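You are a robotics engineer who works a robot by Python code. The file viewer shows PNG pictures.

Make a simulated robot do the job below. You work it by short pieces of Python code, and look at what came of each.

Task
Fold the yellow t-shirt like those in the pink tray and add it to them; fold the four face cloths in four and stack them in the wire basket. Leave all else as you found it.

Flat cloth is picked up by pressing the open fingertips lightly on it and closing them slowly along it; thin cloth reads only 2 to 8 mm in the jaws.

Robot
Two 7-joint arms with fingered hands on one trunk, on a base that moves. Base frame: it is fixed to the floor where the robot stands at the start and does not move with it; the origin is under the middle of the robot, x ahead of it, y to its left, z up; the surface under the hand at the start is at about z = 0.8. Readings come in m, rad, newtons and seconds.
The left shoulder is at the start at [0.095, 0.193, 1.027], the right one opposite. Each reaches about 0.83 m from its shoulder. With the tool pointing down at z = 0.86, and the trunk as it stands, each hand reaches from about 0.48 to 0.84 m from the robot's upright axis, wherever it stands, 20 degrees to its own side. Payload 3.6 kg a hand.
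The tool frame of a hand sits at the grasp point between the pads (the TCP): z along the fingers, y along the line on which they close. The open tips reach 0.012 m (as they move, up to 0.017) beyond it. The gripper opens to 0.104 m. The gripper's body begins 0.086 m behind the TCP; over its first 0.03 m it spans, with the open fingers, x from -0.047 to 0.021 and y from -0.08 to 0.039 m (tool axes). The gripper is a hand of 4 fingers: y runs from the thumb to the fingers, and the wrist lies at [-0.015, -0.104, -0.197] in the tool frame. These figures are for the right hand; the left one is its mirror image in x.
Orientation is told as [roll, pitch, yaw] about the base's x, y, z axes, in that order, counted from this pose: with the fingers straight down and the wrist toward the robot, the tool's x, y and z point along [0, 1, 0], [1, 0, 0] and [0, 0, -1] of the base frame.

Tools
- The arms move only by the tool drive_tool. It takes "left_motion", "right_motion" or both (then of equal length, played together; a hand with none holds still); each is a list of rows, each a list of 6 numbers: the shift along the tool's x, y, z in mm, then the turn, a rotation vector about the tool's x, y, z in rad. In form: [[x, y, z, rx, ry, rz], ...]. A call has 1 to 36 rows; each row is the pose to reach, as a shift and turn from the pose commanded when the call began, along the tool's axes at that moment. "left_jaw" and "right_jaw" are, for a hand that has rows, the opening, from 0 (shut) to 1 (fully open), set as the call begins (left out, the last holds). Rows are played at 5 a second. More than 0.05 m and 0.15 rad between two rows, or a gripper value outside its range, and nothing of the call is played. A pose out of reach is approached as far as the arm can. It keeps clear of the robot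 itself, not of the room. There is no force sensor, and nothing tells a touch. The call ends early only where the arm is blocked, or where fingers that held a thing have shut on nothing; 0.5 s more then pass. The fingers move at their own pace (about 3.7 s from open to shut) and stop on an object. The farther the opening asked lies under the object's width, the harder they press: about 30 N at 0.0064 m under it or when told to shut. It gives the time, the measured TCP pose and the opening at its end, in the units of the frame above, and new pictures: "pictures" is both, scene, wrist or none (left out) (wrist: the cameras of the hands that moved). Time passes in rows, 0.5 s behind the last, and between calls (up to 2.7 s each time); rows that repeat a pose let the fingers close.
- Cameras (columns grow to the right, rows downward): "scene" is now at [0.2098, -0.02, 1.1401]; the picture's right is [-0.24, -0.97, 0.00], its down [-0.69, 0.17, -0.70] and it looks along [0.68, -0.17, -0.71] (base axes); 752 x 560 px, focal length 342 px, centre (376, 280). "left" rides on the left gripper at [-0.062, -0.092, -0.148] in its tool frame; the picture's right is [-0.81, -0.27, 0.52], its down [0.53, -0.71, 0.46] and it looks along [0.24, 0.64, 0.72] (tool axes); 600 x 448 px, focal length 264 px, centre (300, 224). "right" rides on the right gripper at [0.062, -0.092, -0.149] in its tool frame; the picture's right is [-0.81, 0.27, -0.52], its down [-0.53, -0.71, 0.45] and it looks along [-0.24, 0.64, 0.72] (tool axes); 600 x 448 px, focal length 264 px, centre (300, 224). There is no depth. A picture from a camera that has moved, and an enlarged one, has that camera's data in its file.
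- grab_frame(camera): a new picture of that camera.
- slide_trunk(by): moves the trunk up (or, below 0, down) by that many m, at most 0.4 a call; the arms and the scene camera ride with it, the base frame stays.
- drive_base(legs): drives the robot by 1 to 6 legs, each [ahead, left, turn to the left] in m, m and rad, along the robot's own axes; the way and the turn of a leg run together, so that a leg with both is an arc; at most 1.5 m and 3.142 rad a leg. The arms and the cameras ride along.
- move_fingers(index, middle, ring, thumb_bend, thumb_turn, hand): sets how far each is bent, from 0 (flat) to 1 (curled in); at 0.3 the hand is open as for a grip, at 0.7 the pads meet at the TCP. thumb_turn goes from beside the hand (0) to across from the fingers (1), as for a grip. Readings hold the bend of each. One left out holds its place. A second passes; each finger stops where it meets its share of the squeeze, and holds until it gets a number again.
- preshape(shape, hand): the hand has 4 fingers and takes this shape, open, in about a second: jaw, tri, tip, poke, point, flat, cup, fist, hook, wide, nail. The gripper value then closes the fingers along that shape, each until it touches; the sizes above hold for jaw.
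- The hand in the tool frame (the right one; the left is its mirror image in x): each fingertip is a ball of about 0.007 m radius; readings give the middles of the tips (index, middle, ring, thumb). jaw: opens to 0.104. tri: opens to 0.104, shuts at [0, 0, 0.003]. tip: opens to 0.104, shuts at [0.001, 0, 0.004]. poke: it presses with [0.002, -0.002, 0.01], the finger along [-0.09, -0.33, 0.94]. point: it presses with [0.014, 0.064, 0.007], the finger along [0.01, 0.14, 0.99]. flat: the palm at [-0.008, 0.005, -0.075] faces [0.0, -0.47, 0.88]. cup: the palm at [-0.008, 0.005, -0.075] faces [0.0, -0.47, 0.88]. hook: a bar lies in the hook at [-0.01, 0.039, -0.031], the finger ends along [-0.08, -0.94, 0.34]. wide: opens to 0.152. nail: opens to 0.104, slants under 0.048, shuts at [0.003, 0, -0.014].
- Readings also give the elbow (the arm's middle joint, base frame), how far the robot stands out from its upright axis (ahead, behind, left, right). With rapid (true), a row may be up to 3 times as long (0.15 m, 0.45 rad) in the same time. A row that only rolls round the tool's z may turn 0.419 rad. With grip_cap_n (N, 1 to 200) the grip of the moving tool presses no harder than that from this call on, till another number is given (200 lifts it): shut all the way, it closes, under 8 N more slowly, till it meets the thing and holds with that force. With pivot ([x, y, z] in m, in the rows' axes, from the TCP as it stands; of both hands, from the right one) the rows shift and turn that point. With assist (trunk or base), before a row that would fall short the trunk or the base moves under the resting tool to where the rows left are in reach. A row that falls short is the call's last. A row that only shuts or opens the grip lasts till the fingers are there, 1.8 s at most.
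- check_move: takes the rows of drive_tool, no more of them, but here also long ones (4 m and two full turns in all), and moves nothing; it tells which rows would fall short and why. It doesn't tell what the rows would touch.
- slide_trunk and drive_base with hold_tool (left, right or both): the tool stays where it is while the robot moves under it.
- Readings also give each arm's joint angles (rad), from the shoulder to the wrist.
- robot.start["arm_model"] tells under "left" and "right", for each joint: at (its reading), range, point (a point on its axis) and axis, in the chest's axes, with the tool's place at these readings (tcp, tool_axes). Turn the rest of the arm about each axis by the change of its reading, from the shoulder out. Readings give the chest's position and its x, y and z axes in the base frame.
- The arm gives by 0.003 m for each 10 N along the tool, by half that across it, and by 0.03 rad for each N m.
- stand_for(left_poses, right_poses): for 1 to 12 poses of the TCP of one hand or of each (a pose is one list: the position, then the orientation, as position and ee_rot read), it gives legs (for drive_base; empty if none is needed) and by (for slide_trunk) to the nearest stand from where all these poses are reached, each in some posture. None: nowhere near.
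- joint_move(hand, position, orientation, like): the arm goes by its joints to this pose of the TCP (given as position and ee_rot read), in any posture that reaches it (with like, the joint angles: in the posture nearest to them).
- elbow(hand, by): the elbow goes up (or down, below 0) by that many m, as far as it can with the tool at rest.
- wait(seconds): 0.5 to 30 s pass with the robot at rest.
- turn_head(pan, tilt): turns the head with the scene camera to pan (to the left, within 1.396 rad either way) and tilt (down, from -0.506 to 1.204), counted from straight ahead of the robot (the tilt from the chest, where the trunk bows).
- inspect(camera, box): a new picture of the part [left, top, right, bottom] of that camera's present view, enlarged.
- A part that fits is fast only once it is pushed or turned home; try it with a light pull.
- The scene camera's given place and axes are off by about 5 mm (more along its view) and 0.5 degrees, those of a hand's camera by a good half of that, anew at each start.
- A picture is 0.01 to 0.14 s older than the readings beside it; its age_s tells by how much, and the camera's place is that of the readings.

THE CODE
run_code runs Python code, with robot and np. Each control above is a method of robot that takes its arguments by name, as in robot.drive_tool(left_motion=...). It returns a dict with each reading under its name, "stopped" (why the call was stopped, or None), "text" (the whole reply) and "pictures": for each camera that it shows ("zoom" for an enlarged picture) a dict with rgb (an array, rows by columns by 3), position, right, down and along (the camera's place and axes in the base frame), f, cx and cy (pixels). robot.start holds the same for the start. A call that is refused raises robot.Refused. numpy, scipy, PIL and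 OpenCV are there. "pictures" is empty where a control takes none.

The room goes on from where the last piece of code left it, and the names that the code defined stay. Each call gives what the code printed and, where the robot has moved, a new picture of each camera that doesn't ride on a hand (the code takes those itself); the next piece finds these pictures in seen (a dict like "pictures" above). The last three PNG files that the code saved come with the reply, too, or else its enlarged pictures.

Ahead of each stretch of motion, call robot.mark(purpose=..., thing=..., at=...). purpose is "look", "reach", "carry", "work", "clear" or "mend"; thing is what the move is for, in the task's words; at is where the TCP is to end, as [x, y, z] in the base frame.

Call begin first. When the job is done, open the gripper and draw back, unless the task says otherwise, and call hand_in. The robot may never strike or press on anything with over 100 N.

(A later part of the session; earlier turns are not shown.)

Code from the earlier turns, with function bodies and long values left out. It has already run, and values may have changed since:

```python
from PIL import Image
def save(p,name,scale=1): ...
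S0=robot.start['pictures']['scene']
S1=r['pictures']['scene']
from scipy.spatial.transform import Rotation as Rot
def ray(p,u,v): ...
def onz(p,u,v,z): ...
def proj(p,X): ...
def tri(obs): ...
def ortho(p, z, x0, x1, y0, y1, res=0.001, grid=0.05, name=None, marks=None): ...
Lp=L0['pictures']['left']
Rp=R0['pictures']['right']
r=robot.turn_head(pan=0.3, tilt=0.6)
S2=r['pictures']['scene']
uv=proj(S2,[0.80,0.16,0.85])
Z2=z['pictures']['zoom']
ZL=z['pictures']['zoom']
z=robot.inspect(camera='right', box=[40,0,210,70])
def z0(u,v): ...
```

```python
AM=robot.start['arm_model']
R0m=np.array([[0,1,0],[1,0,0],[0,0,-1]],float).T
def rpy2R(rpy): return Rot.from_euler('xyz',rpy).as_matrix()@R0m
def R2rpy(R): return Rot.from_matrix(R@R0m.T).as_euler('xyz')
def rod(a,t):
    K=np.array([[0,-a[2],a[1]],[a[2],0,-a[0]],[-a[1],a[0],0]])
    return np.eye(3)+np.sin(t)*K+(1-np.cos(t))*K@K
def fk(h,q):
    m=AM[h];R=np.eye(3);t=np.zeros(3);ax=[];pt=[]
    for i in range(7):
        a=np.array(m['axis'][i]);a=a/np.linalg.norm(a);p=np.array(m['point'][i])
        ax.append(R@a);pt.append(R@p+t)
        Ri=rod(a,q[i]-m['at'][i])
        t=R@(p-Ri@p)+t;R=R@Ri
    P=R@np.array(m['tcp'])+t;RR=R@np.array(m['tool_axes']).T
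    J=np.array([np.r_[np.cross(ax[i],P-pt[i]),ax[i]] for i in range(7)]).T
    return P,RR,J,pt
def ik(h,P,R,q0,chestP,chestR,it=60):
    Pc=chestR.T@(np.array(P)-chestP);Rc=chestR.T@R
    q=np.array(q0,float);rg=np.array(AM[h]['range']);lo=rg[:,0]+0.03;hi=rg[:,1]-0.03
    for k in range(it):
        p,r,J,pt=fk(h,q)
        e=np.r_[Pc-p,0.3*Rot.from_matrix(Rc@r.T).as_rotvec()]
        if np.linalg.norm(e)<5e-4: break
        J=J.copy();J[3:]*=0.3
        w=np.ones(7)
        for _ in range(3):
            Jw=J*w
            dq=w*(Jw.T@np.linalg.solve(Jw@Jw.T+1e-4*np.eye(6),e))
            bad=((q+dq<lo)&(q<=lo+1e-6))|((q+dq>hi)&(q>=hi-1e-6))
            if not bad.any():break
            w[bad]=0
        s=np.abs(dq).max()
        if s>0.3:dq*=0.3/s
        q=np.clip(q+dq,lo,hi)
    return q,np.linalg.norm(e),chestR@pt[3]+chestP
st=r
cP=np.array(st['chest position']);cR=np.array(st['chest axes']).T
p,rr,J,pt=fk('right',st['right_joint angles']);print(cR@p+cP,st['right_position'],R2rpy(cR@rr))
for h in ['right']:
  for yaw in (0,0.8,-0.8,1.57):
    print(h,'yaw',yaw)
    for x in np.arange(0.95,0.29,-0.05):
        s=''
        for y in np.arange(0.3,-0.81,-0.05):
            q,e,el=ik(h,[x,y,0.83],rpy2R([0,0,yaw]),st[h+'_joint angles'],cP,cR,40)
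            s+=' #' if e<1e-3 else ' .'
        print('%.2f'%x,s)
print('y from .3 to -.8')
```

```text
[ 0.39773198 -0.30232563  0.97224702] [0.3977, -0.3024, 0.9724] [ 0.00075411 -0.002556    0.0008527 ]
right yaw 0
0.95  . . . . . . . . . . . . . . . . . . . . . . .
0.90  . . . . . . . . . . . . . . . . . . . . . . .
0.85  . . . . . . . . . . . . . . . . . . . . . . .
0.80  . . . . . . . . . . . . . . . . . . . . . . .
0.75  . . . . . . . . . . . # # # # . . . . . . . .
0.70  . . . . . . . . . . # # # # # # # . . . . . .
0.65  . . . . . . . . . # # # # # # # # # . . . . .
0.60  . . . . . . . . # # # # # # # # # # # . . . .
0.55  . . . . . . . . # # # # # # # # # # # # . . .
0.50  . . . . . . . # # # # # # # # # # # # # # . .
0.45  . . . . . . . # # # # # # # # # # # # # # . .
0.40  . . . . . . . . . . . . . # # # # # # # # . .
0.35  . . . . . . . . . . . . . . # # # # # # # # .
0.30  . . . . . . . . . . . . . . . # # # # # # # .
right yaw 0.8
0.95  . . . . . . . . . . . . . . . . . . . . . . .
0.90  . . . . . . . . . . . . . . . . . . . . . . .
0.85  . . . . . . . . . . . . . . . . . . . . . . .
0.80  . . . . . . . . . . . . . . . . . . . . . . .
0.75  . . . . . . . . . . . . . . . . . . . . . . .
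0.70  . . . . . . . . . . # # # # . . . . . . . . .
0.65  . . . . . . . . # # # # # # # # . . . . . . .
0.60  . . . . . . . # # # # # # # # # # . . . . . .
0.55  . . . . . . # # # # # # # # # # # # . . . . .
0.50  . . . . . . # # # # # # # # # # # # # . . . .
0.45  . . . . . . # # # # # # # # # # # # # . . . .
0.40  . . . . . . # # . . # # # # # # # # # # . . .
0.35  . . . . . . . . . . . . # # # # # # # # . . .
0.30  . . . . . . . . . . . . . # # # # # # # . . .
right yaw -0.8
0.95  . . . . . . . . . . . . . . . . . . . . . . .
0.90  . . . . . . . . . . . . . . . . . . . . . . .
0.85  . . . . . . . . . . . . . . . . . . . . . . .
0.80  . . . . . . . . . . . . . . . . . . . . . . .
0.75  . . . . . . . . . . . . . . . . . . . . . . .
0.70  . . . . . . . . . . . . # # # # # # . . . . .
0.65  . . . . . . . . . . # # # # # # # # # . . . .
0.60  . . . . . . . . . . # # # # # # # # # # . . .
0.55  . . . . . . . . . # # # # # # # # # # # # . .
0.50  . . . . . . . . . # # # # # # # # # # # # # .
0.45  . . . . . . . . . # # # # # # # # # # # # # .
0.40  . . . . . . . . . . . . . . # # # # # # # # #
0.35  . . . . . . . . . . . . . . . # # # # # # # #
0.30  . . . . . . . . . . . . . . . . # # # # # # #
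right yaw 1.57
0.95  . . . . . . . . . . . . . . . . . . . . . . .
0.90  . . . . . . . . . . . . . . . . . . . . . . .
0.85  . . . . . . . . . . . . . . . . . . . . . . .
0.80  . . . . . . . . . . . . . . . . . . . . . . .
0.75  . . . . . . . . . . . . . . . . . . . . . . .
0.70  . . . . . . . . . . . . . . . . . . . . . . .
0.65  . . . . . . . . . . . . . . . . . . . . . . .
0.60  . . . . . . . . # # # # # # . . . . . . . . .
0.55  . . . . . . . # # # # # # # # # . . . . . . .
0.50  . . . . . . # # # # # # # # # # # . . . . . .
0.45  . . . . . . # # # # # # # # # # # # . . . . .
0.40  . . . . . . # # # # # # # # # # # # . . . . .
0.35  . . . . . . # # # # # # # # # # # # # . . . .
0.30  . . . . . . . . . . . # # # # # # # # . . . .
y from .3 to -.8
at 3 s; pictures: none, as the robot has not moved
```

```python
rng=np.random.default_rng(0)
def gik(h,P,R,cP,cR,n=8,q0=None):
    rg=np.array(AM[h]['range']);out=[]
    seeds=([q0] if q0 is not None else [])+[rng.uniform(rg[:,0],rg[:,1]) for _ in range(n)]
    for s in seeds:
        q,e,el=ik(h,P,R,s,cP,cR,50)
        if e<1e-3: out.append((q,el))
    return out
for P in [(0.45,0,0.83),(0.6,-0.05,0.83),(0.6,-0.2,0.83),(0.75,-0.2,0.83),(0.4,-0.2,0.83),(0.6,-0.4,0.83)]:
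    q,e,el=ik('right',P,rpy2R([0,0,0]),st['right_joint angles'],cP,cR,60)
    print(P,q.round(2),round(e,4),el.round(2))
    for q,el in gik('right',P,rpy2R([0,0,0]),cP,cR,10)[:4]: print('     ',q.round(2),el.round(2))
print(robot.stand_for(left_poses=[[0.47,-0.07,0.83,0,0,0.18],[0.61,-0.05,0.83,0,0,0.18],[0.76,-0.02,0.83,0,0,0.18]],right_poses=[[0.45,-0.35,0.83,0,0,0.18],[0.7,-0.3,0.83,0,0,0.18],[0.88,-0.28,0.83,0,0,0.18]]))
print(robot.stand_for(left_poses=[[0.47,-0.07,0.83,0,0,0.18],[0.61,-0.05,0.83,0,0,0.18]],right_poses=[[0.45,-0.35,0.83,0,0,0.18],[0.7,-0.3,0.83,0,0,0.18]]))
print(robot.stand_for(right_poses=[[0.43,-0.87,0.83,0,0,-0.8]]))
```

```text
(0.45, 0, 0.83) [-0.68  2.54  1.33  2.32  1.07 -1.5   1.91] 0.0653 [ 0.37 -0.35  1.02]
      [ 1.87  0.4  -1.26  2.27 -2.39  1.97 -1.6 ] [ 0.38 -0.29  0.94]
(0.6, -0.05, 0.83) [-0.79  2.54  1.38  1.82  1.04 -1.27  1.4 ] 0.0342 [ 0.37 -0.35  1.01]
      [ 1.9   0.49 -1.18  1.79  0.75 -1.6   1.12] [ 0.37 -0.32  0.95]
      [ 1.43  0.07 -0.48  1.79  0.14 -1.89  0.51] [ 0.34 -0.2   0.83]
      [ 2.92  0.18 -2.54  1.79  1.36 -0.63  1.69] [ 0.35 -0.23  1.21]
(0.6, -0.2, 0.83) [-0.25  2.44  0.63  1.88  1.23 -0.7   1.33] 0.0 [ 0.3  -0.38  1.17]
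      [ 1.35  0.36 -0.23  1.88 -2.76  1.84 -2.81] [ 0.31 -0.3   0.82]
      [-1.12  2.21  1.81  1.88  0.97 -1.31  0.97] [ 0.3  -0.43  0.99]
      [-0.17  2.54  0.49  1.88  1.26 -0.58  1.39] [ 0.3  -0.36  1.19]
      [-1.12  2.21  1.81  1.88  0.97 -1.3   0.97] [ 0.3  -0.43  1.  ]
(0.75, -0.2, 0.83) [-0.97  2.54  1.63  1.1   1.17 -1.04  0.63] 0.0249 [ 0.37 -0.35  1.05]
      [ 1.73  0.16 -0.22  1.03  0.24 -1.44  0.1 ] [ 0.38 -0.24  0.91]
      [ 2.6  -0.27  2.5   1.03  1.19  0.6   2.45] [ 0.39 -0.13  1.12]
      [ 1.75  0.24 -0.38  1.03  0.38 -1.42  0.19] [ 0.38 -0.26  0.92]
      [ 2.4   0.5  -1.99  1.03  1.51 -0.83  0.64] [ 0.38 -0.32  1.07]
(0.4, -0.2, 0.83) [-0.04  2.06  0.61  2.48  1.09 -1.04  1.45] 0.0401 [ 0.22 -0.46  1.14]
(0.6, -0.4, 0.83) [-0.13  2.08  0.44  1.61  1.65 -0.58  0.46] 0.0 [ 0.23 -0.46  1.12]
      [ 1.84 -0.17  1.09  1.61 -0.57 -1.72 -1.1 ] [ 0.39 -0.16  0.93]
      [ 2.8   1.19 -2.35  1.61 -1.64  0.75 -2.68] [ 0.22 -0.47  1.09]
      [-0.02  2.5  -0.1   1.61  2.83 -0.18 -0.33] [ 0.27 -0.38  1.21]
      [ 1.31  0.58  0.16  1.61  0.57 -1.72 -0.11] [ 0.28 -0.37  0.84]
{'stopped': None, 'text': 'legs: [[0.225, -0.075, 0.0], [0.0, 0.0, 0.262]]\nby: 0.2', 'legs': [[0.225, -0.075, 0.0], [0.0, 0.0, 0.262]], 'by': 0.2, 'pictures': {}}
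{'stopped': None, 'text': 'legs: [[0.075, 0.0, 0.0]]\nby: 0.0', 'legs': [[0.075, 0.0, 0.0]], 'by': 0.0, 'pictures': {}}
{'stopped': None, 'text': 'legs: [[0.15, -0.15, 0.0]]\nby: 0.0', 'legs': [[0.15, -0.15, 0.0]], 'by': 0.0, 'pictures': {}}
at 3 s; pictures: scene
```

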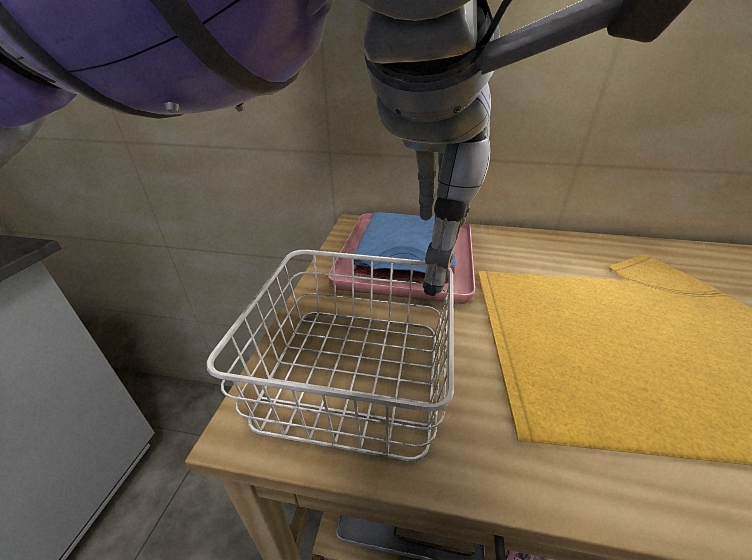

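```python
def wsmap(h,cP,cR,rpy,z=0.83,q0=None):
    q0=q0 if q0 is not None else [2.0,0.8,-1.2,1.8,1.0,-1.3,0.8]
    for x in np.arange(0.90,0.24,-0.05):
        s=''
        for y in np.arange(0.3,-0.81,-0.05):
            q,e,el=ik(h,[x,y,z],rpy2R(rpy),q0,cP,cR,40)
            s+=' #' if e<1e-3 else (' |' if abs(y)<1e-6 else ' .')
        print('%.2f'%x,s)
for dz in (0,0.15,0.27):
    print('dz',dz); wsmap('right',cP+[0,0,dz],cR,[0,0,0])
```

```text
dz 0
0.90  . . . . . . | . . . . . . . . . . . . . . . .
0.85  . . . . . . | . . . . . . . . . . . . . . . .
0.80  . . . . . . | . . # # . . . . . . . . . . . .
0.75  . . . . . # # # # # # # # # # . . . . . . . .
0.70  . . . # # # # # # # # # # # # # # . . . . . .
0.65  . . . # # # # # # # # # # # # # # # . . . . .
0.60  . . # # # # # # # # # # # # # # # # # . . . .
0.55  . . # # # # # # # # # # # # # # # # # # . . .
0.50  . # # # # # # # # # # # # # # # # # # # # . .
0.45  . # # # # # # # # # # # # # # # # # # # # . .
0.40  . . # # # # # . . . . . . # # # # # # # # . .
0.35  . . # # # # | . . . . . . . # # # # # # # # .
0.30  . . . # # . | . . . . . . . . # # # # # # # .
0.25  . . . . # . | . . . . . . . . # # # # # # # .
dz 0.15
0.90  . . . . . . | . . . . . . . . . . . . . . . .
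0.85  . . . . . . | . . . . . . . . . . . . . . . .
0.80  . . . . . . | . . . . . . . . . . . . . . . .
0.75  . . . . . . # # # # # # # # . . . . . . . . .
0.70  . . . . # # # # # # # # # # # # . . . . . . .
0.65  . . . # # # # # # # # # # # # # # # . . . . .
0.60  . . # # # # # # # # # # # # # # # # # . . . .
0.55  . . # # # # # # # # # # # # # # # # # . . . .
0.50  . . # # # # # # # # # # # # # # # # # # . . .
0.45  . # # # # # # # # # # # # # # # # # # # # . .
0.40  . # # # # # # # # # # # # # # # # # # # # . .
0.35  . . # # # # # . . . . . . # # # # # # # # . .
0.30  . . # # # # # . . . . . . # # # # # # # # . .
0.25  . . . # # # | . . . . . . . # # # # # # # . .
dz 0.27
0.90  . . . . . . | . . . . . . . . . . . . . . . .
0.85  . . . . . . | . . . . . . . . . . . . . . . .
0.80  . . . . . . | . . . . . . . . . . . . . . . .
0.75  . . . . . . | . . . . . . . . . . . . . . . .
0.70  . . . . . . # # # # # # # # . . . . . . . . .
0.65  . . . . # # # # # # # # # # # # . . . . . . .
0.60  . . . # # # # # # # # # # # # # # . . . . . .
0.55  . . # # # # # # # # # # # # # # # # . . . . .
0.50  . . # # # # # # # # # # # # # # # # # . . . .
0.45  . . # # # # # # # # # # # # # # # # # # . . .
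0.40  . . # # # # # # # # # # # # # # # # # # . . .
0.35  . # # # # # # # # # # # # # # # # # # # . . .
0.30  . # # # # # # # # # # # # # # # # # # # # . .
0.25  . # # # # # # # # # # # # # # # . # # # # . .
at 3 s; pictures: none, as the robot has not moved
```

```python
robot.mark(purpose='look', thing='yellow t-shirt and the room for the base', at=[0.3977,-0.3024,1.14])
r=robot.slide_trunk(by=0.17)
r=robot.turn_head(pan=-0.45, tilt=1.2)
print(r['text'])
S3=r['pictures']['scene']
print({k:v for k,v in S3.items() if k!='rgb'})
L3=robot.grab_frame(camera='left')['pictures']['left'];R3=robot.grab_frame(camera='right')['pictures']['right']
save(L3,'l0.png',1.5);save(R3,'r0.png',1.5)
```

```text
t: 7.4
left_position: [0.49, 0.0545, 1.1776]
left_ee_rot: [-0.002, 0.002, 0.002]
left_width: 0.1037
left_shape: jaw
left_bend: [0.3, 0.3, 0.3, 0.3, 0.97]
left_fingertips: [[-0.0062, 0.0582, 0.0025], [0.0107, 0.0598, 0.0032], [0.0283, 0.0604, 0.0006], [-0.0002, -0.0585, 0.0027]]
left_joint angles: [2.061, 0.466, -0.981, 1.934, 1.127, -1.99, 1.211]
left_elbow: [0.354, 0.311, 1.218]
right_position: [0.3975, -0.3022, 1.1419]
right_ee_rot: [-0.002, -0.002, 0.002]
right_width: 0.1037
right_shape: jaw
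right_bend: [0.3, 0.3, 0.3, 0.3, 0.97]
right_fingertips: [[0.0061, 0.0577, 0.0032], [-0.0109, 0.0584, 0.0038], [-0.0274, 0.0588, -0.0006], [0.0002, -0.0592, 0.0025]]
right_joint angles: [0.625, 1.744, 0.325, 2.304, 1.578, -1.351, 0.798]
right_elbow: [0.082, -0.498, 1.258]
trunk travel left (down, up): [-0.424, 0.112]
robot x, y, heading: [0.0024, 0.0001, 0.001]
stands out: [0.57, 0.26, 0.38, 0.57]
chest position: [0.0472, 0.0, 1.2007]
chest axes: [[0.8979, 0.0, -0.4401], [0.0, 1.0, 0.0], [0.4401, 0.0, 0.8979]]
head pan, tilt: [-0.449, 1.197]
{'position': array([ 0.1388, -0.0249,  1.2816]), 'right': array([-0.4337, -0.9011,  0.    ]), 'down': array([-0.8391,  0.4039, -0.3644]), 'along': array([ 0.3283, -0.158 , -0.9312]), 'f': 341.7, 'cx': 376.0, 'cy': 280.0, 'age_s': 0.045}
at 7 s; pictures: scene, l0.png, r0.png
```

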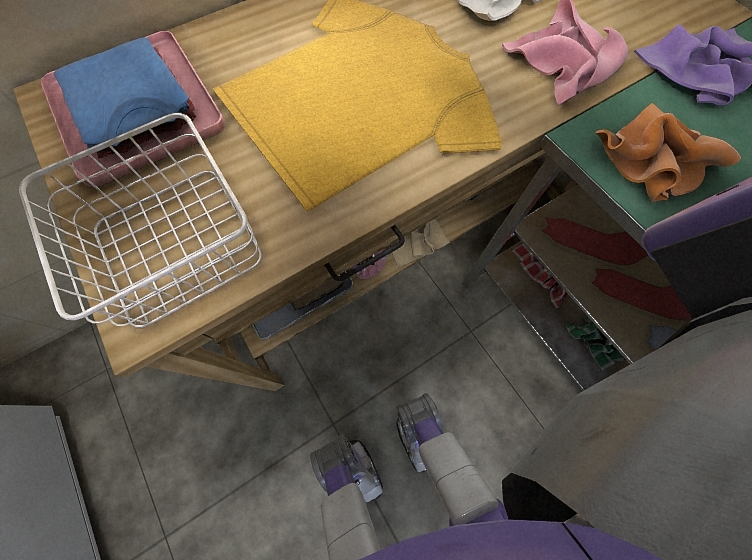

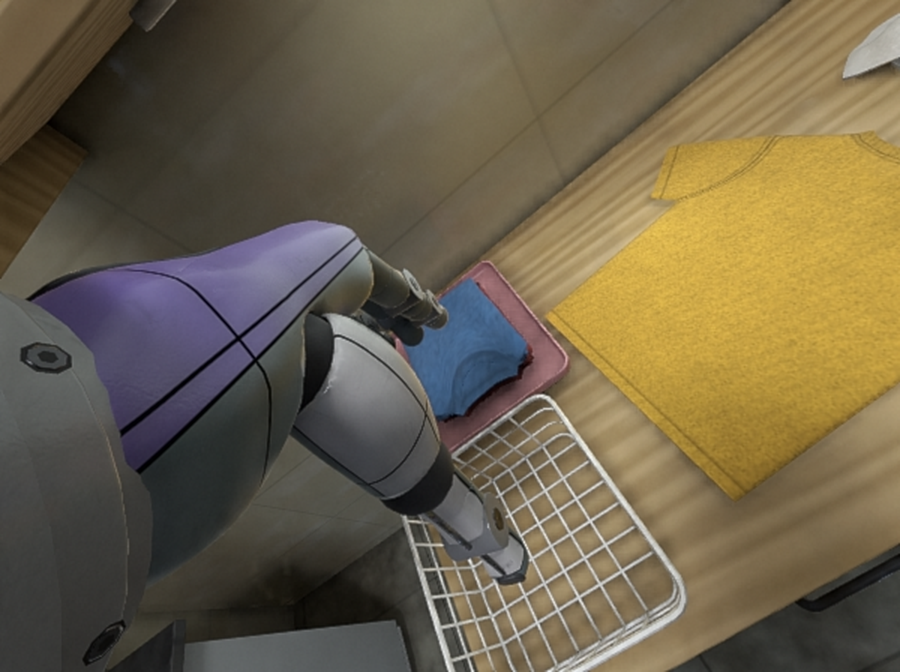

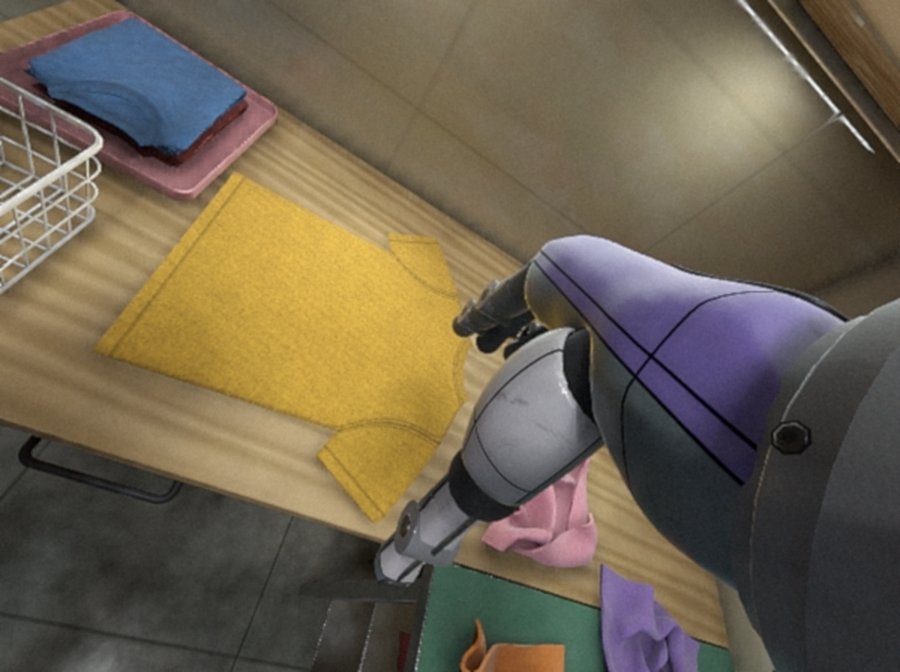

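```python
print('feet',[onz(S3,u,v,0.04).round(2) for u,v in [(312,452),(340,437),(398,405),(430,395)]])
for zz in (0.3,0.45,0.6): print('knee',zz,[onz(S3,u,v,zz).round(2) for u,v in [(322,500),(355,485),(422,445),(455,435),(505,510)]])
print('side table leg',onz(S3,466,312,0).round(2),'table leg',onz(S3,281,388,0.3).round(2))
print('left cabinet',onz(S3,55,407,0.85).round(2), onz(S2,153,432,0.05).round(2), onz(S2,58,240,0.85).round(2))
Z3a=robot.inspect(camera='scene', box=[30,20,230,170])['pictures']['zoom']
Z3b=robot.inspect(camera='scene', box=[205,0,510,227])['pictures']['zoom']
Z3c=robot.inspect(camera='scene', box=[400,0,520,90])['pictures']['zoom']
```

```text
feet [array([0.12, 0.21, 0.04]), array([0.13, 0.11, 0.04]), array([ 0.13, -0.1 ,  0.04]), array([ 0.11, -0.22,  0.04])]
knee 0.3 [array([0.02, 0.18, 0.3 ]), array([0.01, 0.09, 0.3 ]), array([ 0.02, -0.1 ,  0.3 ]), array([ 0.  , -0.19,  0.3 ]), array([-0.2 , -0.21,  0.3 ])]
knee 0.45 [array([0.04, 0.15, 0.45]), array([0.03, 0.08, 0.45]), array([ 0.04, -0.09,  0.45]), array([ 0.02, -0.16,  0.45]), array([-0.14, -0.18,  0.45])]
knee 0.6 [array([0.05, 0.12, 0.6 ]), array([0.05, 0.06, 0.6 ]), array([ 0.06, -0.08,  0.6 ]), array([ 0.04, -0.14,  0.6 ]), array([-0.09, -0.16,  0.6 ])]
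side table leg [ 0.32 -0.5   0.  ] table leg [0.31 0.18 0.3 ]
left cabinet [0.31 0.31 0.85] [0.64 0.97 0.05] [0.59 0.78 0.85]
at 7 s; pictures: 021_zoom.png, 022_zoom.png, 023_zoom.png
```

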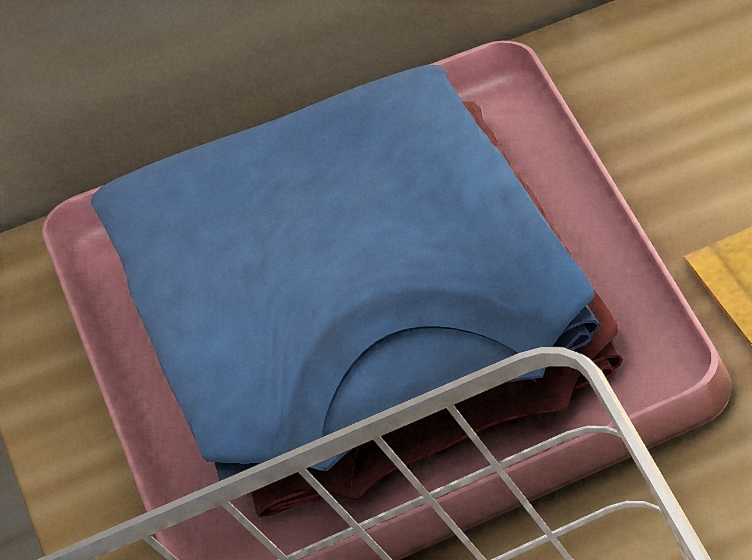

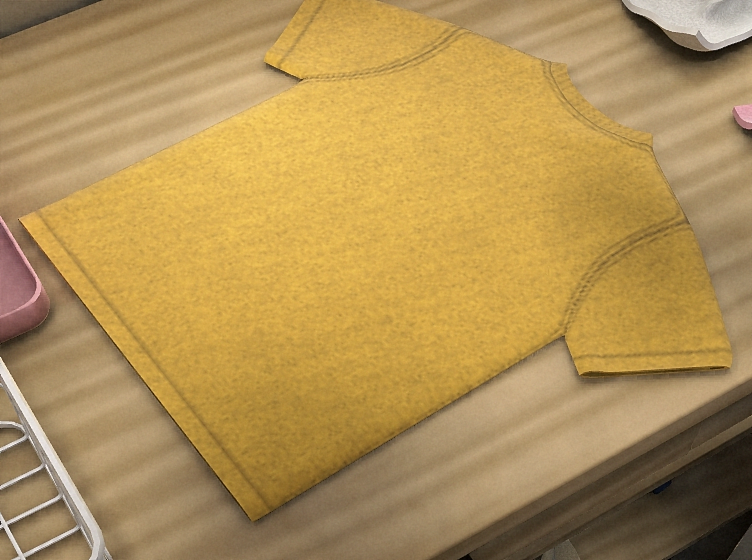

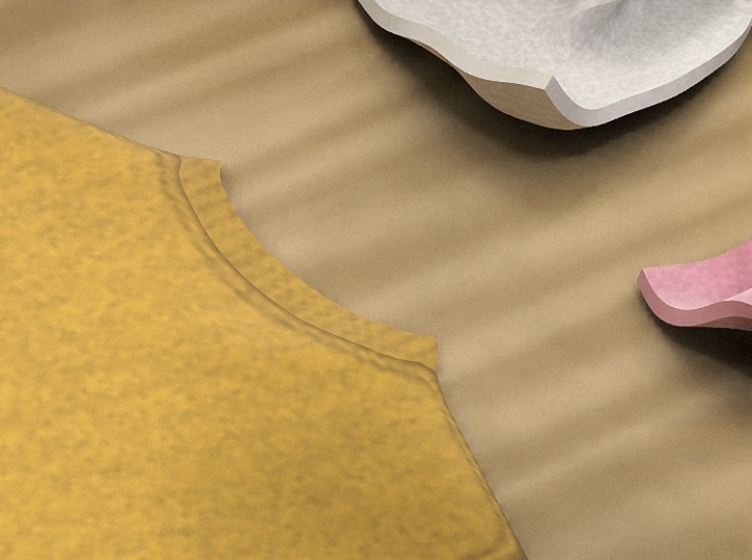

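```python
from scipy.optimize import least_squares
OFF={'scene':np.zeros(6),'left':np.zeros(6),'right':np.zeros(6)}
def corr(p,cam,off=None):
    o=OFF[cam] if off is None else off
    B=np.array([p['right'],p['down'],p['along']],float).T
    u,s,vt=np.linalg.svd(B);B=u@vt
    B2=B@Rot.from_rotvec(o[3:]).as_matrix()
    q=dict(p);q['position']=np.array(p['position'])+B@o[:3];q['right'],q['down'],q['along']=B2.T
    return q
views=[(S0,'scene',2,{1:(715,650),2:(573,381),3:(796,307),4:(849,272),5:(1075,566),6:(1242,581),7:(1048,334),8:(1135,389)}),
(S1,'scene',2,{1:(269,909),3:(234,470),4:(283,414),5:(617,604),6:(741,553),7:(514,411),8:(606,434)}),
(Z3b,'scene',1,{1:(253,521),2:(18,219),3:(264,61),5:(580,376),6:(733,366),7:(567,64),8:(653,134)}),
(S2,'scene',1,{1:(518,441),2:(479,271),3:(609,267),4:(644,255)}),
(Lp,'left',1.5,{1:(738,465),2:(499,250),3:(632,102),4:(655,45)}),
(Rp,'right',1.5,{1:(63,247),2:(252,66),3:(435,160),4:(488,174),5:(370,409)}),
(L3,'left',1.5,{1:(738,501),2:(545,317),3:(650,198),4:(672,146),7:(873,132)}),
(R3,'right',1.5,{1:(96,350),2:(236,172),3:(388,233),4:(436,238),5:(317,457),6:(376,521)})]
def res(x,pr=False):
    offs={'scene':x[:6],'left':x[6:12],'right':x[12:18]};z=x[18];P=x[19:].reshape(-1,2)
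    out=[]
    for p,cam,s,ob in views:
        q=corr(p,cam,offs[cam]);rr=[]
        for k,uv in ob.items():
            e=(proj(q,[*P[k-1],z])-np.array(uv)/s)*(342/p['f'] if cam=='scene' else 1)
            out+=list(e/0.7);rr.append(e.round(1).tolist())
        if pr:print(cam,rr)
    out+=list(x[:6]/[.004,.004,.007,.007,.007,.007])+list(x[6:12]/[.002,.002,.004,.004,.004,.004])+list(x[12:18]/[.002,.002,.004,.004,.004,.004])
    return np.array(out)
x0=np.r_[np.zeros(18),0.812,np.array([onz(S0,u/2,v/2,0.812)[:2] for u,v in views[0][3].values()]).ravel()]
so=least_squares(res,x0,x_scale=0.01);res(so.x,True)
cov=np.linalg.inv(so.jac.T@so.jac)
print(so.x[:18].reshape(3,6).round(4),'z',so.x[18],np.sqrt(cov[18,18]));print(so.x[19:].reshape(-1,2).round(4))
OFF={'scene':so.x[:6],'left':so.x[6:12],'right':so.x[12:18]}
SP=so.x[19:].reshape(-1,2)
ortho(corr(S3,'scene'),so.x[18],0.15,1.05,-1.0,0.4,name='o0.png',marks=SP);
```

```text
scene [[-0.7, 0.7], [0.1, -0.5], [0.1, -0.0], [-1.3, -0.5], [0.7, 0.7], [0.4, 0.1], [-0.4, 0.2], [-0.7, -0.1]]
scene [[-0.5, -0.5], [0.5, 0.8], [0.4, 0.2], [0.0, 0.6], [0.1, -0.4], [0.8, -0.7], [-0.4, -1.5]]
scene [[0.2, -0.1], [0.4, 0.1], [-0.1, -0.5], [0.5, 0.1], [-1.0, -0.2], [-0.8, 0.2], [0.8, 1.2]]
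scene [[0.9, -0.5], [-1.0, -0.0], [-0.4, -0.0], [1.0, 0.1]]
left [[0.5, -0.3], [0.4, 0.8], [-0.7, 0.3], [0.7, -0.5]]
right [[0.1, 0.7], [0.9, -0.3], [-0.1, 0.1], [-0.7, -0.5], [0.2, -0.3]]
left [[-1.0, 0.1], [0.3, -0.2], [0.7, -0.2], [-0.9, 0.6], [0.1, -0.1]]
right [[-0.8, 0.4], [-0.1, -0.1], [0.6, 0.2], [0.4, 0.2], [0.1, -1.5], [-0.0, 0.4]]
[[-0.0043 -0.0039  0.0079 -0.0127 -0.0006 -0.0005]
 [ 0.0004  0.0011  0.0061 -0.0017 -0.0017  0.0016]
 [ 0.0012 -0.0014  0.0031  0.0047  0.0015  0.0007]] z 0.8041815707540555 0.002017576896642895
[[ 0.4595 -0.0533]
 [ 0.7828  0.0093]
 [ 0.8699 -0.2252]
 [ 0.9397 -0.3045]
 [ 0.4692 -0.3019]
 [ 0.4321 -0.4007]
 [ 0.7558 -0.4486]
 [ 0.6499 -0.4713]]
at 7 s; pictures: o0.png
```

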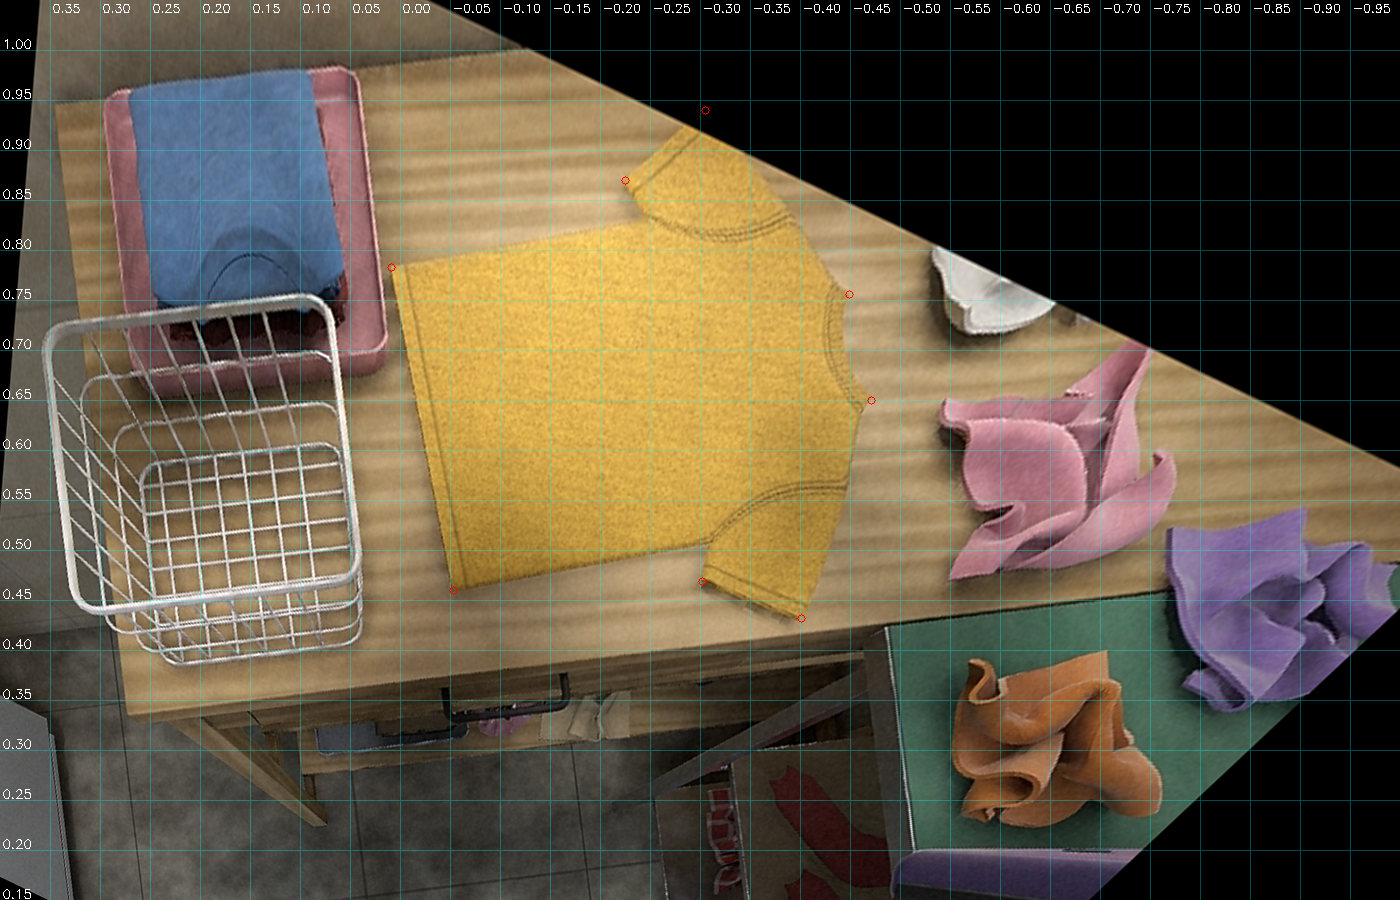

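```python
print({k:v for k,v in Z3b.items() if k!='rgb'})
print({k:v for k,v in Z3c.items() if k!='rgb'})
a=ortho(corr(S3,'scene'),0.804,0.35,1.0,-0.6,0.1,res=0.0007,grid=0)
b=ortho(corr(Z3b,'scene'),0.804,0.35,1.0,-0.6,0.1,res=0.0007,grid=0)
c=ortho(corr(S0,'scene'),0.804,0.35,1.0,-0.6,0.1,res=0.0007,grid=0)
def yel(a): 
    a=a.astype(float);return np.clip((a[...,0]-a[...,2])/(a[...,0]+1)*400-100,0,255).astype(np.uint8)
Image.fromarray(np.dstack([yel(a),yel(b),yel(c)])).save('o0.png')
```

```text
{'position': array([ 0.1388, -0.0249,  1.2816]), 'right': array([-0.4337, -0.9011,  0.    ]), 'down': array([-0.8391,  0.4039, -0.3644]), 'along': array([ 0.3283, -0.158 , -0.9312]), 'f': 842.4, 'cx': 421.6, 'cy': 690.4, 'age_s': 0.045}
{'position': array([ 0.1388, -0.0249,  1.2816]), 'right': array([-0.4337, -0.9011,  0.    ]), 'down': array([-0.8391,  0.4039, -0.3644]), 'along': array([ 0.3283, -0.158 , -0.9312]), 'f': 2125.9, 'cx': -146.7, 'cy': 1742.2, 'age_s': 0.045}
at 7 s; pictures: o0.png
```

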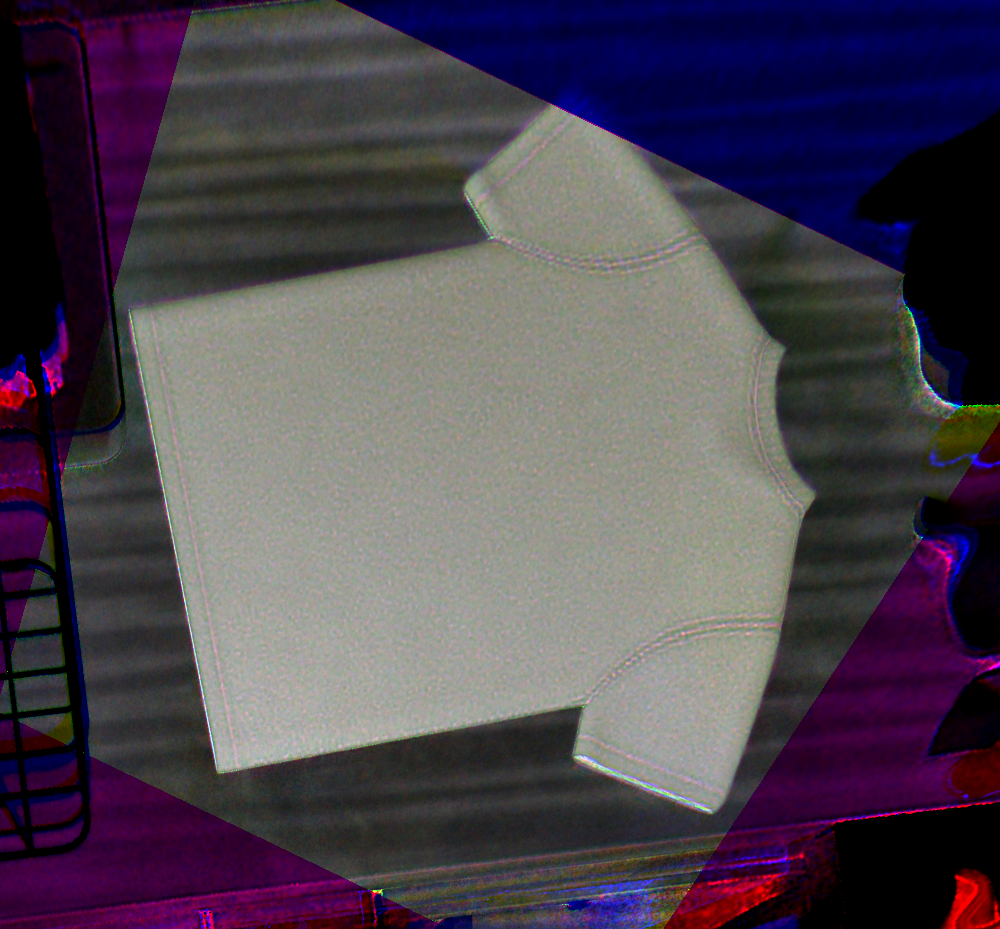

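```python
cs=lambda p:corr(p,'scene')
print('blue FR',tri([(cs(S0),*z0(497,110)),(corr(ZL,'left'),258,70),(cs(Z3a),443,66)]))
print('blue NR',tri([(cs(S0),*z0(552,268)),(corr(ZL,'left'),381,212),(cs(Z3a),594,295)]))
print('blue FL',tri([(cs(S0),*z0(183,155)),(cs(Z2),256,171),(cs(Z3a),93,196)]))
print('blue NL',tri([(cs(S0),*z0(153,342)),(cs(Z3a),203,460)]))
ortho(cs(Z3a),0.848,0.62,0.96,-0.02,0.32,res=0.0005,name='o0.png')
O=(SP[0]+SP[1])/2; wv=(SP[1]-SP[0])/np.linalg.norm(SP[1]-SP[0]); lv=np.array([wv[1],-wv[0]]); YAW=np.arctan2(wv[1],wv[0])
def sh(s,c,z): return np.r_[O+s*lv+c*wv,z]
print(O,wv,YAW,[( (p-O)@lv).round(3).item() for p in SP],[((p-O)@wv).round(3).item() for p in SP])
cP0=np.array(r['chest position'])-[0.0024,0,0];cR0=np.array(r['chest axes']).T
def chest_at(bx,by,bh):
    Rz=Rot.from_euler('z',bh).as_matrix();return Rz@cP0+[bx,by,0],Rz@cR0
def Rh(yaw,pitch=0,roll=0): return rpy2R([roll,pitch,yaw])
QA=np.array([2.0,0.8,-1.2,1.8,1.0,-1.3,0.8])
def test(base,items):
    cp,cr=chest_at(*base);out=[]
    for h,P,R in items:
        q,e,el=ik(h,P,R,QA,cp,cr,80);out.append((h[0],round(e,3),round(q[3],2)))
    return out
near=[('left',sh(.025,-.145,.815),Rh(YAW)),('left',sh(.025,-.04,.825),Rh(YAW,.6)),('right',sh(.332,-.228,.815),Rh(YAW)),('right',sh(.332,0.045,.825),Rh(YAW,.3)),('right',sh(.332,0.045,.825),Rh(YAW,.6))]
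far=[('left',sh(.03,.145,.815),Rh(YAW)),('left',sh(.03,.04,.825),Rh(YAW,-.6)),('right',sh(.332,.228,.815),Rh(YAW)),('right',sh(.332,-0.045,.825),Rh(YAW,-.6))]
for b in [(0.05,-.2,.15),(0.09,-.2,.15),(0.12,-.2,.15),(0.12,-.15,.15),(0.17,-.2,.15),(0.2,-.18,.15)]:
    print(b,test(b,near),'|',test(b,far))
```

```text
blue FR (array([0.91385128, 0.07994985, 0.84019373]), [0.0001, 0.0013, 0.0012])
blue NR (array([0.73288155, 0.05029185, 0.83765448]), [0.0002, 0.0005, 0.0006])
blue FL (array([0.88655551, 0.24538384, 0.84477821]), [0.0004, 0.0004, 0.0002])
blue NL (array([0.71527431, 0.22859321, 0.8358118 ]), [0.0006, 0.0006])
[ 0.62119172 -0.02202478] [0.98177421 0.19005105] 0.1912141396573667 [-0.0, -0.0, 0.247, 0.338, 0.246, 0.336, 0.444, 0.447] [-0.165, 0.165, 0.206, 0.259, -0.202, -0.258, 0.051, -0.057]
(0.05, -0.2, 0.15) [('l', np.float64(0.0), np.float64(2.08)), ('l', np.float64(0.0), np.float64(1.07)), ('r', np.float64(0.0), np.float64(2.35)), ('r', np.float64(0.0), np.float64(0.86)), ('r', np.float64(0.031), np.float64(0.06))] | [('l', np.float64(0.007), np.float64(0.1)), ('l', np.float64(0.0), np.float64(1.54)), ('r', np.float64(0.138), np.float64(0.06)), ('r', np.float64(0.0), np.float64(1.86))]
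(0.09, -0.2, 0.15) [('l', np.float64(0.0), np.float64(2.21)), ('l', np.float64(0.0), np.float64(1.33)), ('r', np.float64(0.0), np.float64(2.45)), ('r', np.float64(0.0), np.float64(1.18)), ('r', np.float64(0.0), np.float64(0.54))] | [('l', np.float64(0.0), np.float64(0.86)), ('l', np.float64(0.0), np.float64(1.7)), ('r', np.float64(0.082), np.float64(0.06)), ('r', np.float64(0.0), np.float64(1.99))]
(0.12, -0.2, 0.15) [('l', np.float64(0.0), np.float64(2.3)), ('l', np.float64(0.0), np.float64(1.5)), ('r', np.float64(0.011), np.float64(2.48)), ('r', np.float64(0.0), np.float64(1.37)), ('r', np.float64(0.0), np.float64(0.91))] | [('l', np.float64(0.0), np.float64(1.1)), ('l', np.float64(0.0), np.float64(1.81)), ('r', np.float64(0.039), np.float64(0.06)), ('r', np.float64(0.0), np.float64(2.08))]
(0.12, -0.15, 0.15) [('l', np.float64(0.0), np.float64(2.24)), ('l', np.float64(0.0), np.float64(1.47)), ('r', np.float64(0.0), np.float64(2.48)), ('r', np.float64(0.0), np.float64(1.36)), ('r', np.float64(0.0), np.float64(0.91))] | [('l', np.float64(0.0), np.float64(1.06)), ('l', np.float64(0.0), np.float64(1.76)), ('r', np.float64(0.036), np.float64(0.06)), ('r', np.float64(0.0), np.float64(2.04))]
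(0.17, -0.2, 0.15) [('l', np.float64(0.0), np.float64(2.44)), ('l', np.float64(0.0), np.float64(1.74)), ('r', np.float64(0.038), np.float64(2.48)), ('r', np.float64(0.0), np.float64(1.63)), ('r', np.float64(0.0), np.float64(1.28))] | [('l', np.float64(0.0), np.float64(1.41)), ('l', np.float64(0.0), np.float64(1.97)), ('r', np.float64(0.0), np.float64(0.78)), ('r', np.float64(0.0), np.float64(2.2))]
(0.2, -0.18, 0.15) [('l', np.float64(0.0), np.float64(2.48)), ('l', np.float64(0.0), np.float64(1.86)), ('r', np.float64(0.044), np.float64(2.48)), ('r', np.float64(0.0), np.float64(1.77)), ('r', np.float64(0.0), np.float64(1.45))] | [('l', np.float64(0.0), np.float64(1.55)), ('l', np.float64(0.0), np.float64(2.04)), ('r', np.float64(0.0), np.float64(1.06)), ('r', np.float64(0.0), np.float64(2.26))]
at 7 s; pictures: o0.png
```

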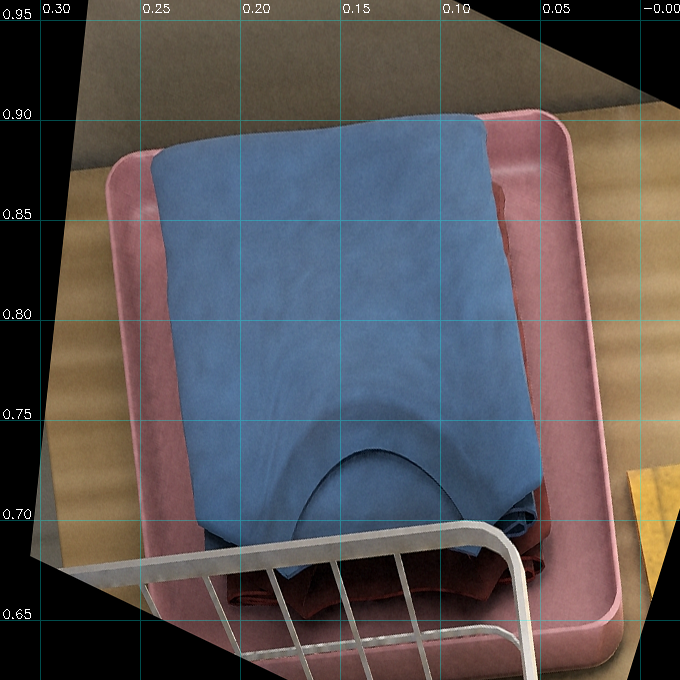

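```python
from scipy.spatial.transform import Slerp
from scipy.interpolate import CubicSpline
CMD={};ST={}
def upd(r,sync=()):
    ST.update({k:v for k,v in r.items() if k not in('pictures','text')})
    for h in sync: CMD[h]=(np.array(r[h+'_position'],float),rpy2R(r[h+'_ee_rot']))
    return r
BOTH=('left','right')
def rows_of(h,poses):
    P0,R0=CMD[h]
    return [[*(float(a) for a in R0.T@(np.array(P)-P0)*1000),*(float(a) for a in Rot.from_matrix(R0.T@R).as_rotvec())] for P,R in poses]
def brief(r,hs=BOTH):
    for h in hs:
        e=(np.array(r[h+'_position'])-CMD[h][0])*1000
        print(h,r[h+'_position'],r[h+'_ee_rot'],'w',r[h+'_width'],'err mm',e.round(1),'q',np.round(r[h+'_joint angles'],2).tolist(),'el',r[h+'_elbow'])
    if r['stopped']: print('STOPPED',r['stopped'])
def play(left=None,right=None,lj=None,rj=None,pictures='none',quiet=False,**kw):
    if left is not None and right is not None:
        n=max(len(left),len(right));left=list(left)+[left[-1]]*(n-len(left));right=list(right)+[right[-1]]*(n-len(right))
    n=len(left if left is not None else right);hs=[h for h,p in(('left',left),('right',right)) if p is not None]
    for i in range(0,n,36):
        a=dict(kw)
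        for h,p,j in(('left',left,lj),('right',right,rj)):
            if p is not None:
                a[h+'_motion']=rows_of(h,p[i:i+36])
                if j is not None and i==0:a[h+'_jaw']=float(j)
        if pictures!='none' and i+36>=n:a['pictures']=pictures
        r=upd(robot.drive_tool(**a))
        for h,p in(('left',left),('right',right)):
            if p is not None: CMD[h]=(np.array(p[i:i+36][-1][0],float),p[i:i+36][-1][1])
        if r['stopped']:
            brief(r,hs);print(r['text']);upd(r,hs);raise RuntimeError('stopped')
    if not quiet: brief(r,hs)
    extra=[l for l in r['text'].split('\n') if not any(l.startswith(k) for k in('t:','left_','right_','trunk','robot x','stands','chest','head'))]
    if extra:print(extra)
    return r
def check(left=None,right=None):
    a={}
    n=max(len(p) for p in(left,right) if p is not None)
    idx=sorted(set(np.linspace(0,n-1,min(n,36)).round().astype(int)))
    for h,p in(('left',left),('right',right)):
        if p is not None: a[h+'_motion']=rows_of(h,[p[min(i,len(p)-1)] for i in idx])
    t=robot.check_move(**a)['text'];print('check:',t);return t
def ease(n,a=0.25):
    t=(np.arange(n)+.5)/n; v=np.minimum(1,np.minimum(t,1-t)/a*0.8+0.2); u=np.cumsum(v);return u/u[-1]
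def dense(way,m=200):
    # way: list of (P,R); smooth curve through them
    P=np.array([w[0] for w in way],float);Rs=Rot.from_matrix(np.array([w[1] for w in way]))
    d=np.maximum(np.linalg.norm(np.diff(P,axis=0),axis=1),0.15*(Rs[:-1].inv()*Rs[1:]).magnitude())+1e-6
    t=np.r_[0,np.cumsum(d)];u=np.linspace(0,t[-1],m)
    from scipy.interpolate import PchipInterpolator
    return PchipInterpolator(t,P)(u),Slerp(t,Rs)(np.clip(u,0,t[-1]))
def need(way,v=0.2,w=0.6):
    P,R=dense(way);d=np.maximum(np.linalg.norm(np.diff(P,axis=0),axis=1)/v,(R[:-1].inv()*R[1:]).magnitude()/w)
    return max(2,int(np.ceil(d.sum()*5*1.25)))
def curve(way,n=None,v=0.2,w=0.6):
    P,R=dense(way);d=np.maximum(np.linalg.norm(np.diff(P,axis=0),axis=1)/v,(R[:-1].inv()*R[1:]).magnitude()/w)+1e-9
    t=np.r_[0,np.cumsum(d)];n=n or need(way,v,w);u=np.clip(ease(n)*t[-1],0,t[-1])
    PP=np.array([np.interp(u,t,P[:,k]) for k in range(3)]).T;RR=Slerp(t,R)(u).as_matrix()
    return list(zip(PP,RR))
def paths(left=None,right=None,v=0.2,w=0.6,n=None):
    ws={h:[CMD[h]]+list(p) for h,p in(('left',left),('right',right)) if p is not None}
    n=max([need(x,v,w) for x in ws.values()]+[n or 0])
    return {h:curve(x,n,v,w) for h,x in ws.items()}
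def go(left=None,right=None,v=0.2,w=0.6,n=None,**kw): return play(**paths(left,right,v,w,n),**kw)
def cam(c): return corr(robot.grab_frame(camera=c)['pictures'][c],c)
def zoom(c,box): return corr(robot.inspect(camera=c,box=[int(b) for b in box])['pictures']['zoom'],c)
def zoomat(c,P,half,full=None):
    p=full or robot.grab_frame(camera=c)['pictures'][c];u,v=proj(corr(p,c) if full is None else p,P);H,W=p['rgb'].shape[:2]
    hw=half;hh=half*H/W;u=np.clip(u,hw,W-hw);v=np.clip(v,hh,H-hh)
    return zoom(c,[u-hw,v-hh,u+hw,v+hh])
robot.mark(purpose='reach', thing='yellow t-shirt', at=[0.47,-0.35,0.82])
upd(robot.turn_head(pan=-0.15,tilt=0.85))
r=upd(robot.drive_base(legs=[[0.063,-0.205,0.15]]),BOTH);print(r['text'])
```

```text
t: 11.2
left_position: [0.5541, -0.0699, 1.1779]
left_ee_rot: [-0.002, 0.0, 0.145]
left_width: 0.1037
left_shape: jaw
left_bend: [0.3, 0.3, 0.3, 0.3, 0.97]
left_fingertips: [[-0.0062, 0.0582, 0.0025], [0.0107, 0.0598, 0.0032], [0.0283, 0.0604, 0.0006], [-0.0002, -0.0585, 0.0027]]
left_joint angles: [2.063, 0.466, -0.981, 1.934, 1.127, -1.991, 1.211]
left_elbow: [0.3831, 0.164, 1.219]
right_position: [0.5142, -0.4363, 1.1424]
right_ee_rot: [-0.002, -0.002, 0.147]
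right_width: 0.1037
right_shape: jaw
right_bend: [0.3, 0.3, 0.3, 0.3, 0.97]
right_fingertips: [[0.0061, 0.0577, 0.0032], [-0.0109, 0.0584, 0.0038], [-0.0274, 0.0588, -0.0006], [0.0002, -0.0592, 0.0025]]
right_joint angles: [0.625, 1.744, 0.325, 2.304, 1.58, -1.351, 0.798]
right_elbow: [0.23, -0.677, 1.258]
trunk travel left (down, up): [-0.424, 0.112]
robot x, y, heading: [0.0738, -0.1937, 0.148]
stands out: [0.57, 0.26, 0.38, 0.57]
chest position: [0.1238, -0.1876, 1.2007]
chest axes: [[0.8887, 0.1292, -0.4399], [-0.1442, 0.9896, -0.0006], [0.4353, 0.064, 0.898]]
head pan, tilt: [-0.15, 0.848]
at 11 s; pictures: scene
```

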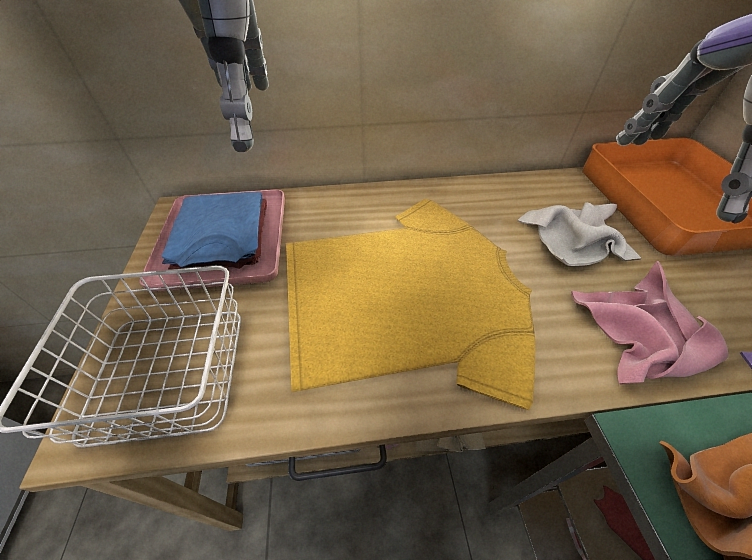

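```python
S4=cs(seen['scene'])
Z4=zoom('scene',[260,190,560,414])
ortho(Z4,0.804,0.38,0.98,-0.55,0.05,res=0.0007,name='o0.png',marks=SP)
def chest(): return np.array(ST['chest position']),np.array(ST['chest axes']).T
for h,P in(('right',sh(.332,-.228,.88)),('left',sh(.025,-.145,.88))):
    for q0 in ([2.0,0.8,-1.2,1.8,1.0,-1.3,0.8],[2.4,1.0,-1.7,2.2,1.4,-1.2,1.0],[1.6,0.9,-0.7,2.2,1.0,-1.5,0.8]):
        q,e,el=ik(h,P,Rh(YAW),q0,*chest());print(h,q.round(2),round(e,4),el.round(2))
pp=paths(left=[(sh(.025,-.145,.815),Rh(YAW)),(sh(.025,-.04,.825),Rh(YAW,.6))],right=[(sh(.332,-.228,.815),Rh(YAW)),(sh(.332,0.045,.825),Rh(YAW,.4))])
check(**pp)
```

```text
right [ 1.5   1.51 -1.59  2.48  0.49 -0.98  1.27] 0.0193 [ 0.26 -0.68  1.17]
right [ 2.13  1.49 -2.24  2.48  0.47 -0.96  1.32] 0.0193 [ 0.26 -0.67  1.18]
right [ 0.81  1.49 -0.88  2.48  0.51 -1.01  1.21] 0.0193 [ 0.25 -0.68  1.15]
left [ 1.57  0.66 -1.54  2.3   0.49 -1.67  1.62] 0.0 [0.33 0.21 1.08]
left [ 1.98  0.59 -1.98  2.3   0.62 -1.48  1.93] 0.0 [0.36 0.19 1.17]
left [ 1.24  0.6  -1.2   2.3   0.34 -1.79  1.35] 0.0004 [0.29 0.19 1.01]
check: right hand would fall short: row 5, 6, 7, 8, 9, 10, 11 (row 5: joint 4 at its end (1 is at the shoulder); short by 0.021 m and 0.0 rad; another posture of the arm reaches the last pose; with assist the robot looks for a place from which the rows are in reach)
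left fingertips at the last pose, as now bent (base frame): [[0.633, -0.052, 0.79], [0.63, -0.035, 0.788], [0.63, -0.018, 0.791], [0.538, -0.064, 0.857]]
right fingertips at the last pose, as now bent (base frame): [[0.779, -0.324, 0.799], [0.783, -0.341, 0.798], [0.787, -0.357, 0.802], [0.675, -0.35, 0.846]]
at 11 s; pictures: scene, o0.png
```

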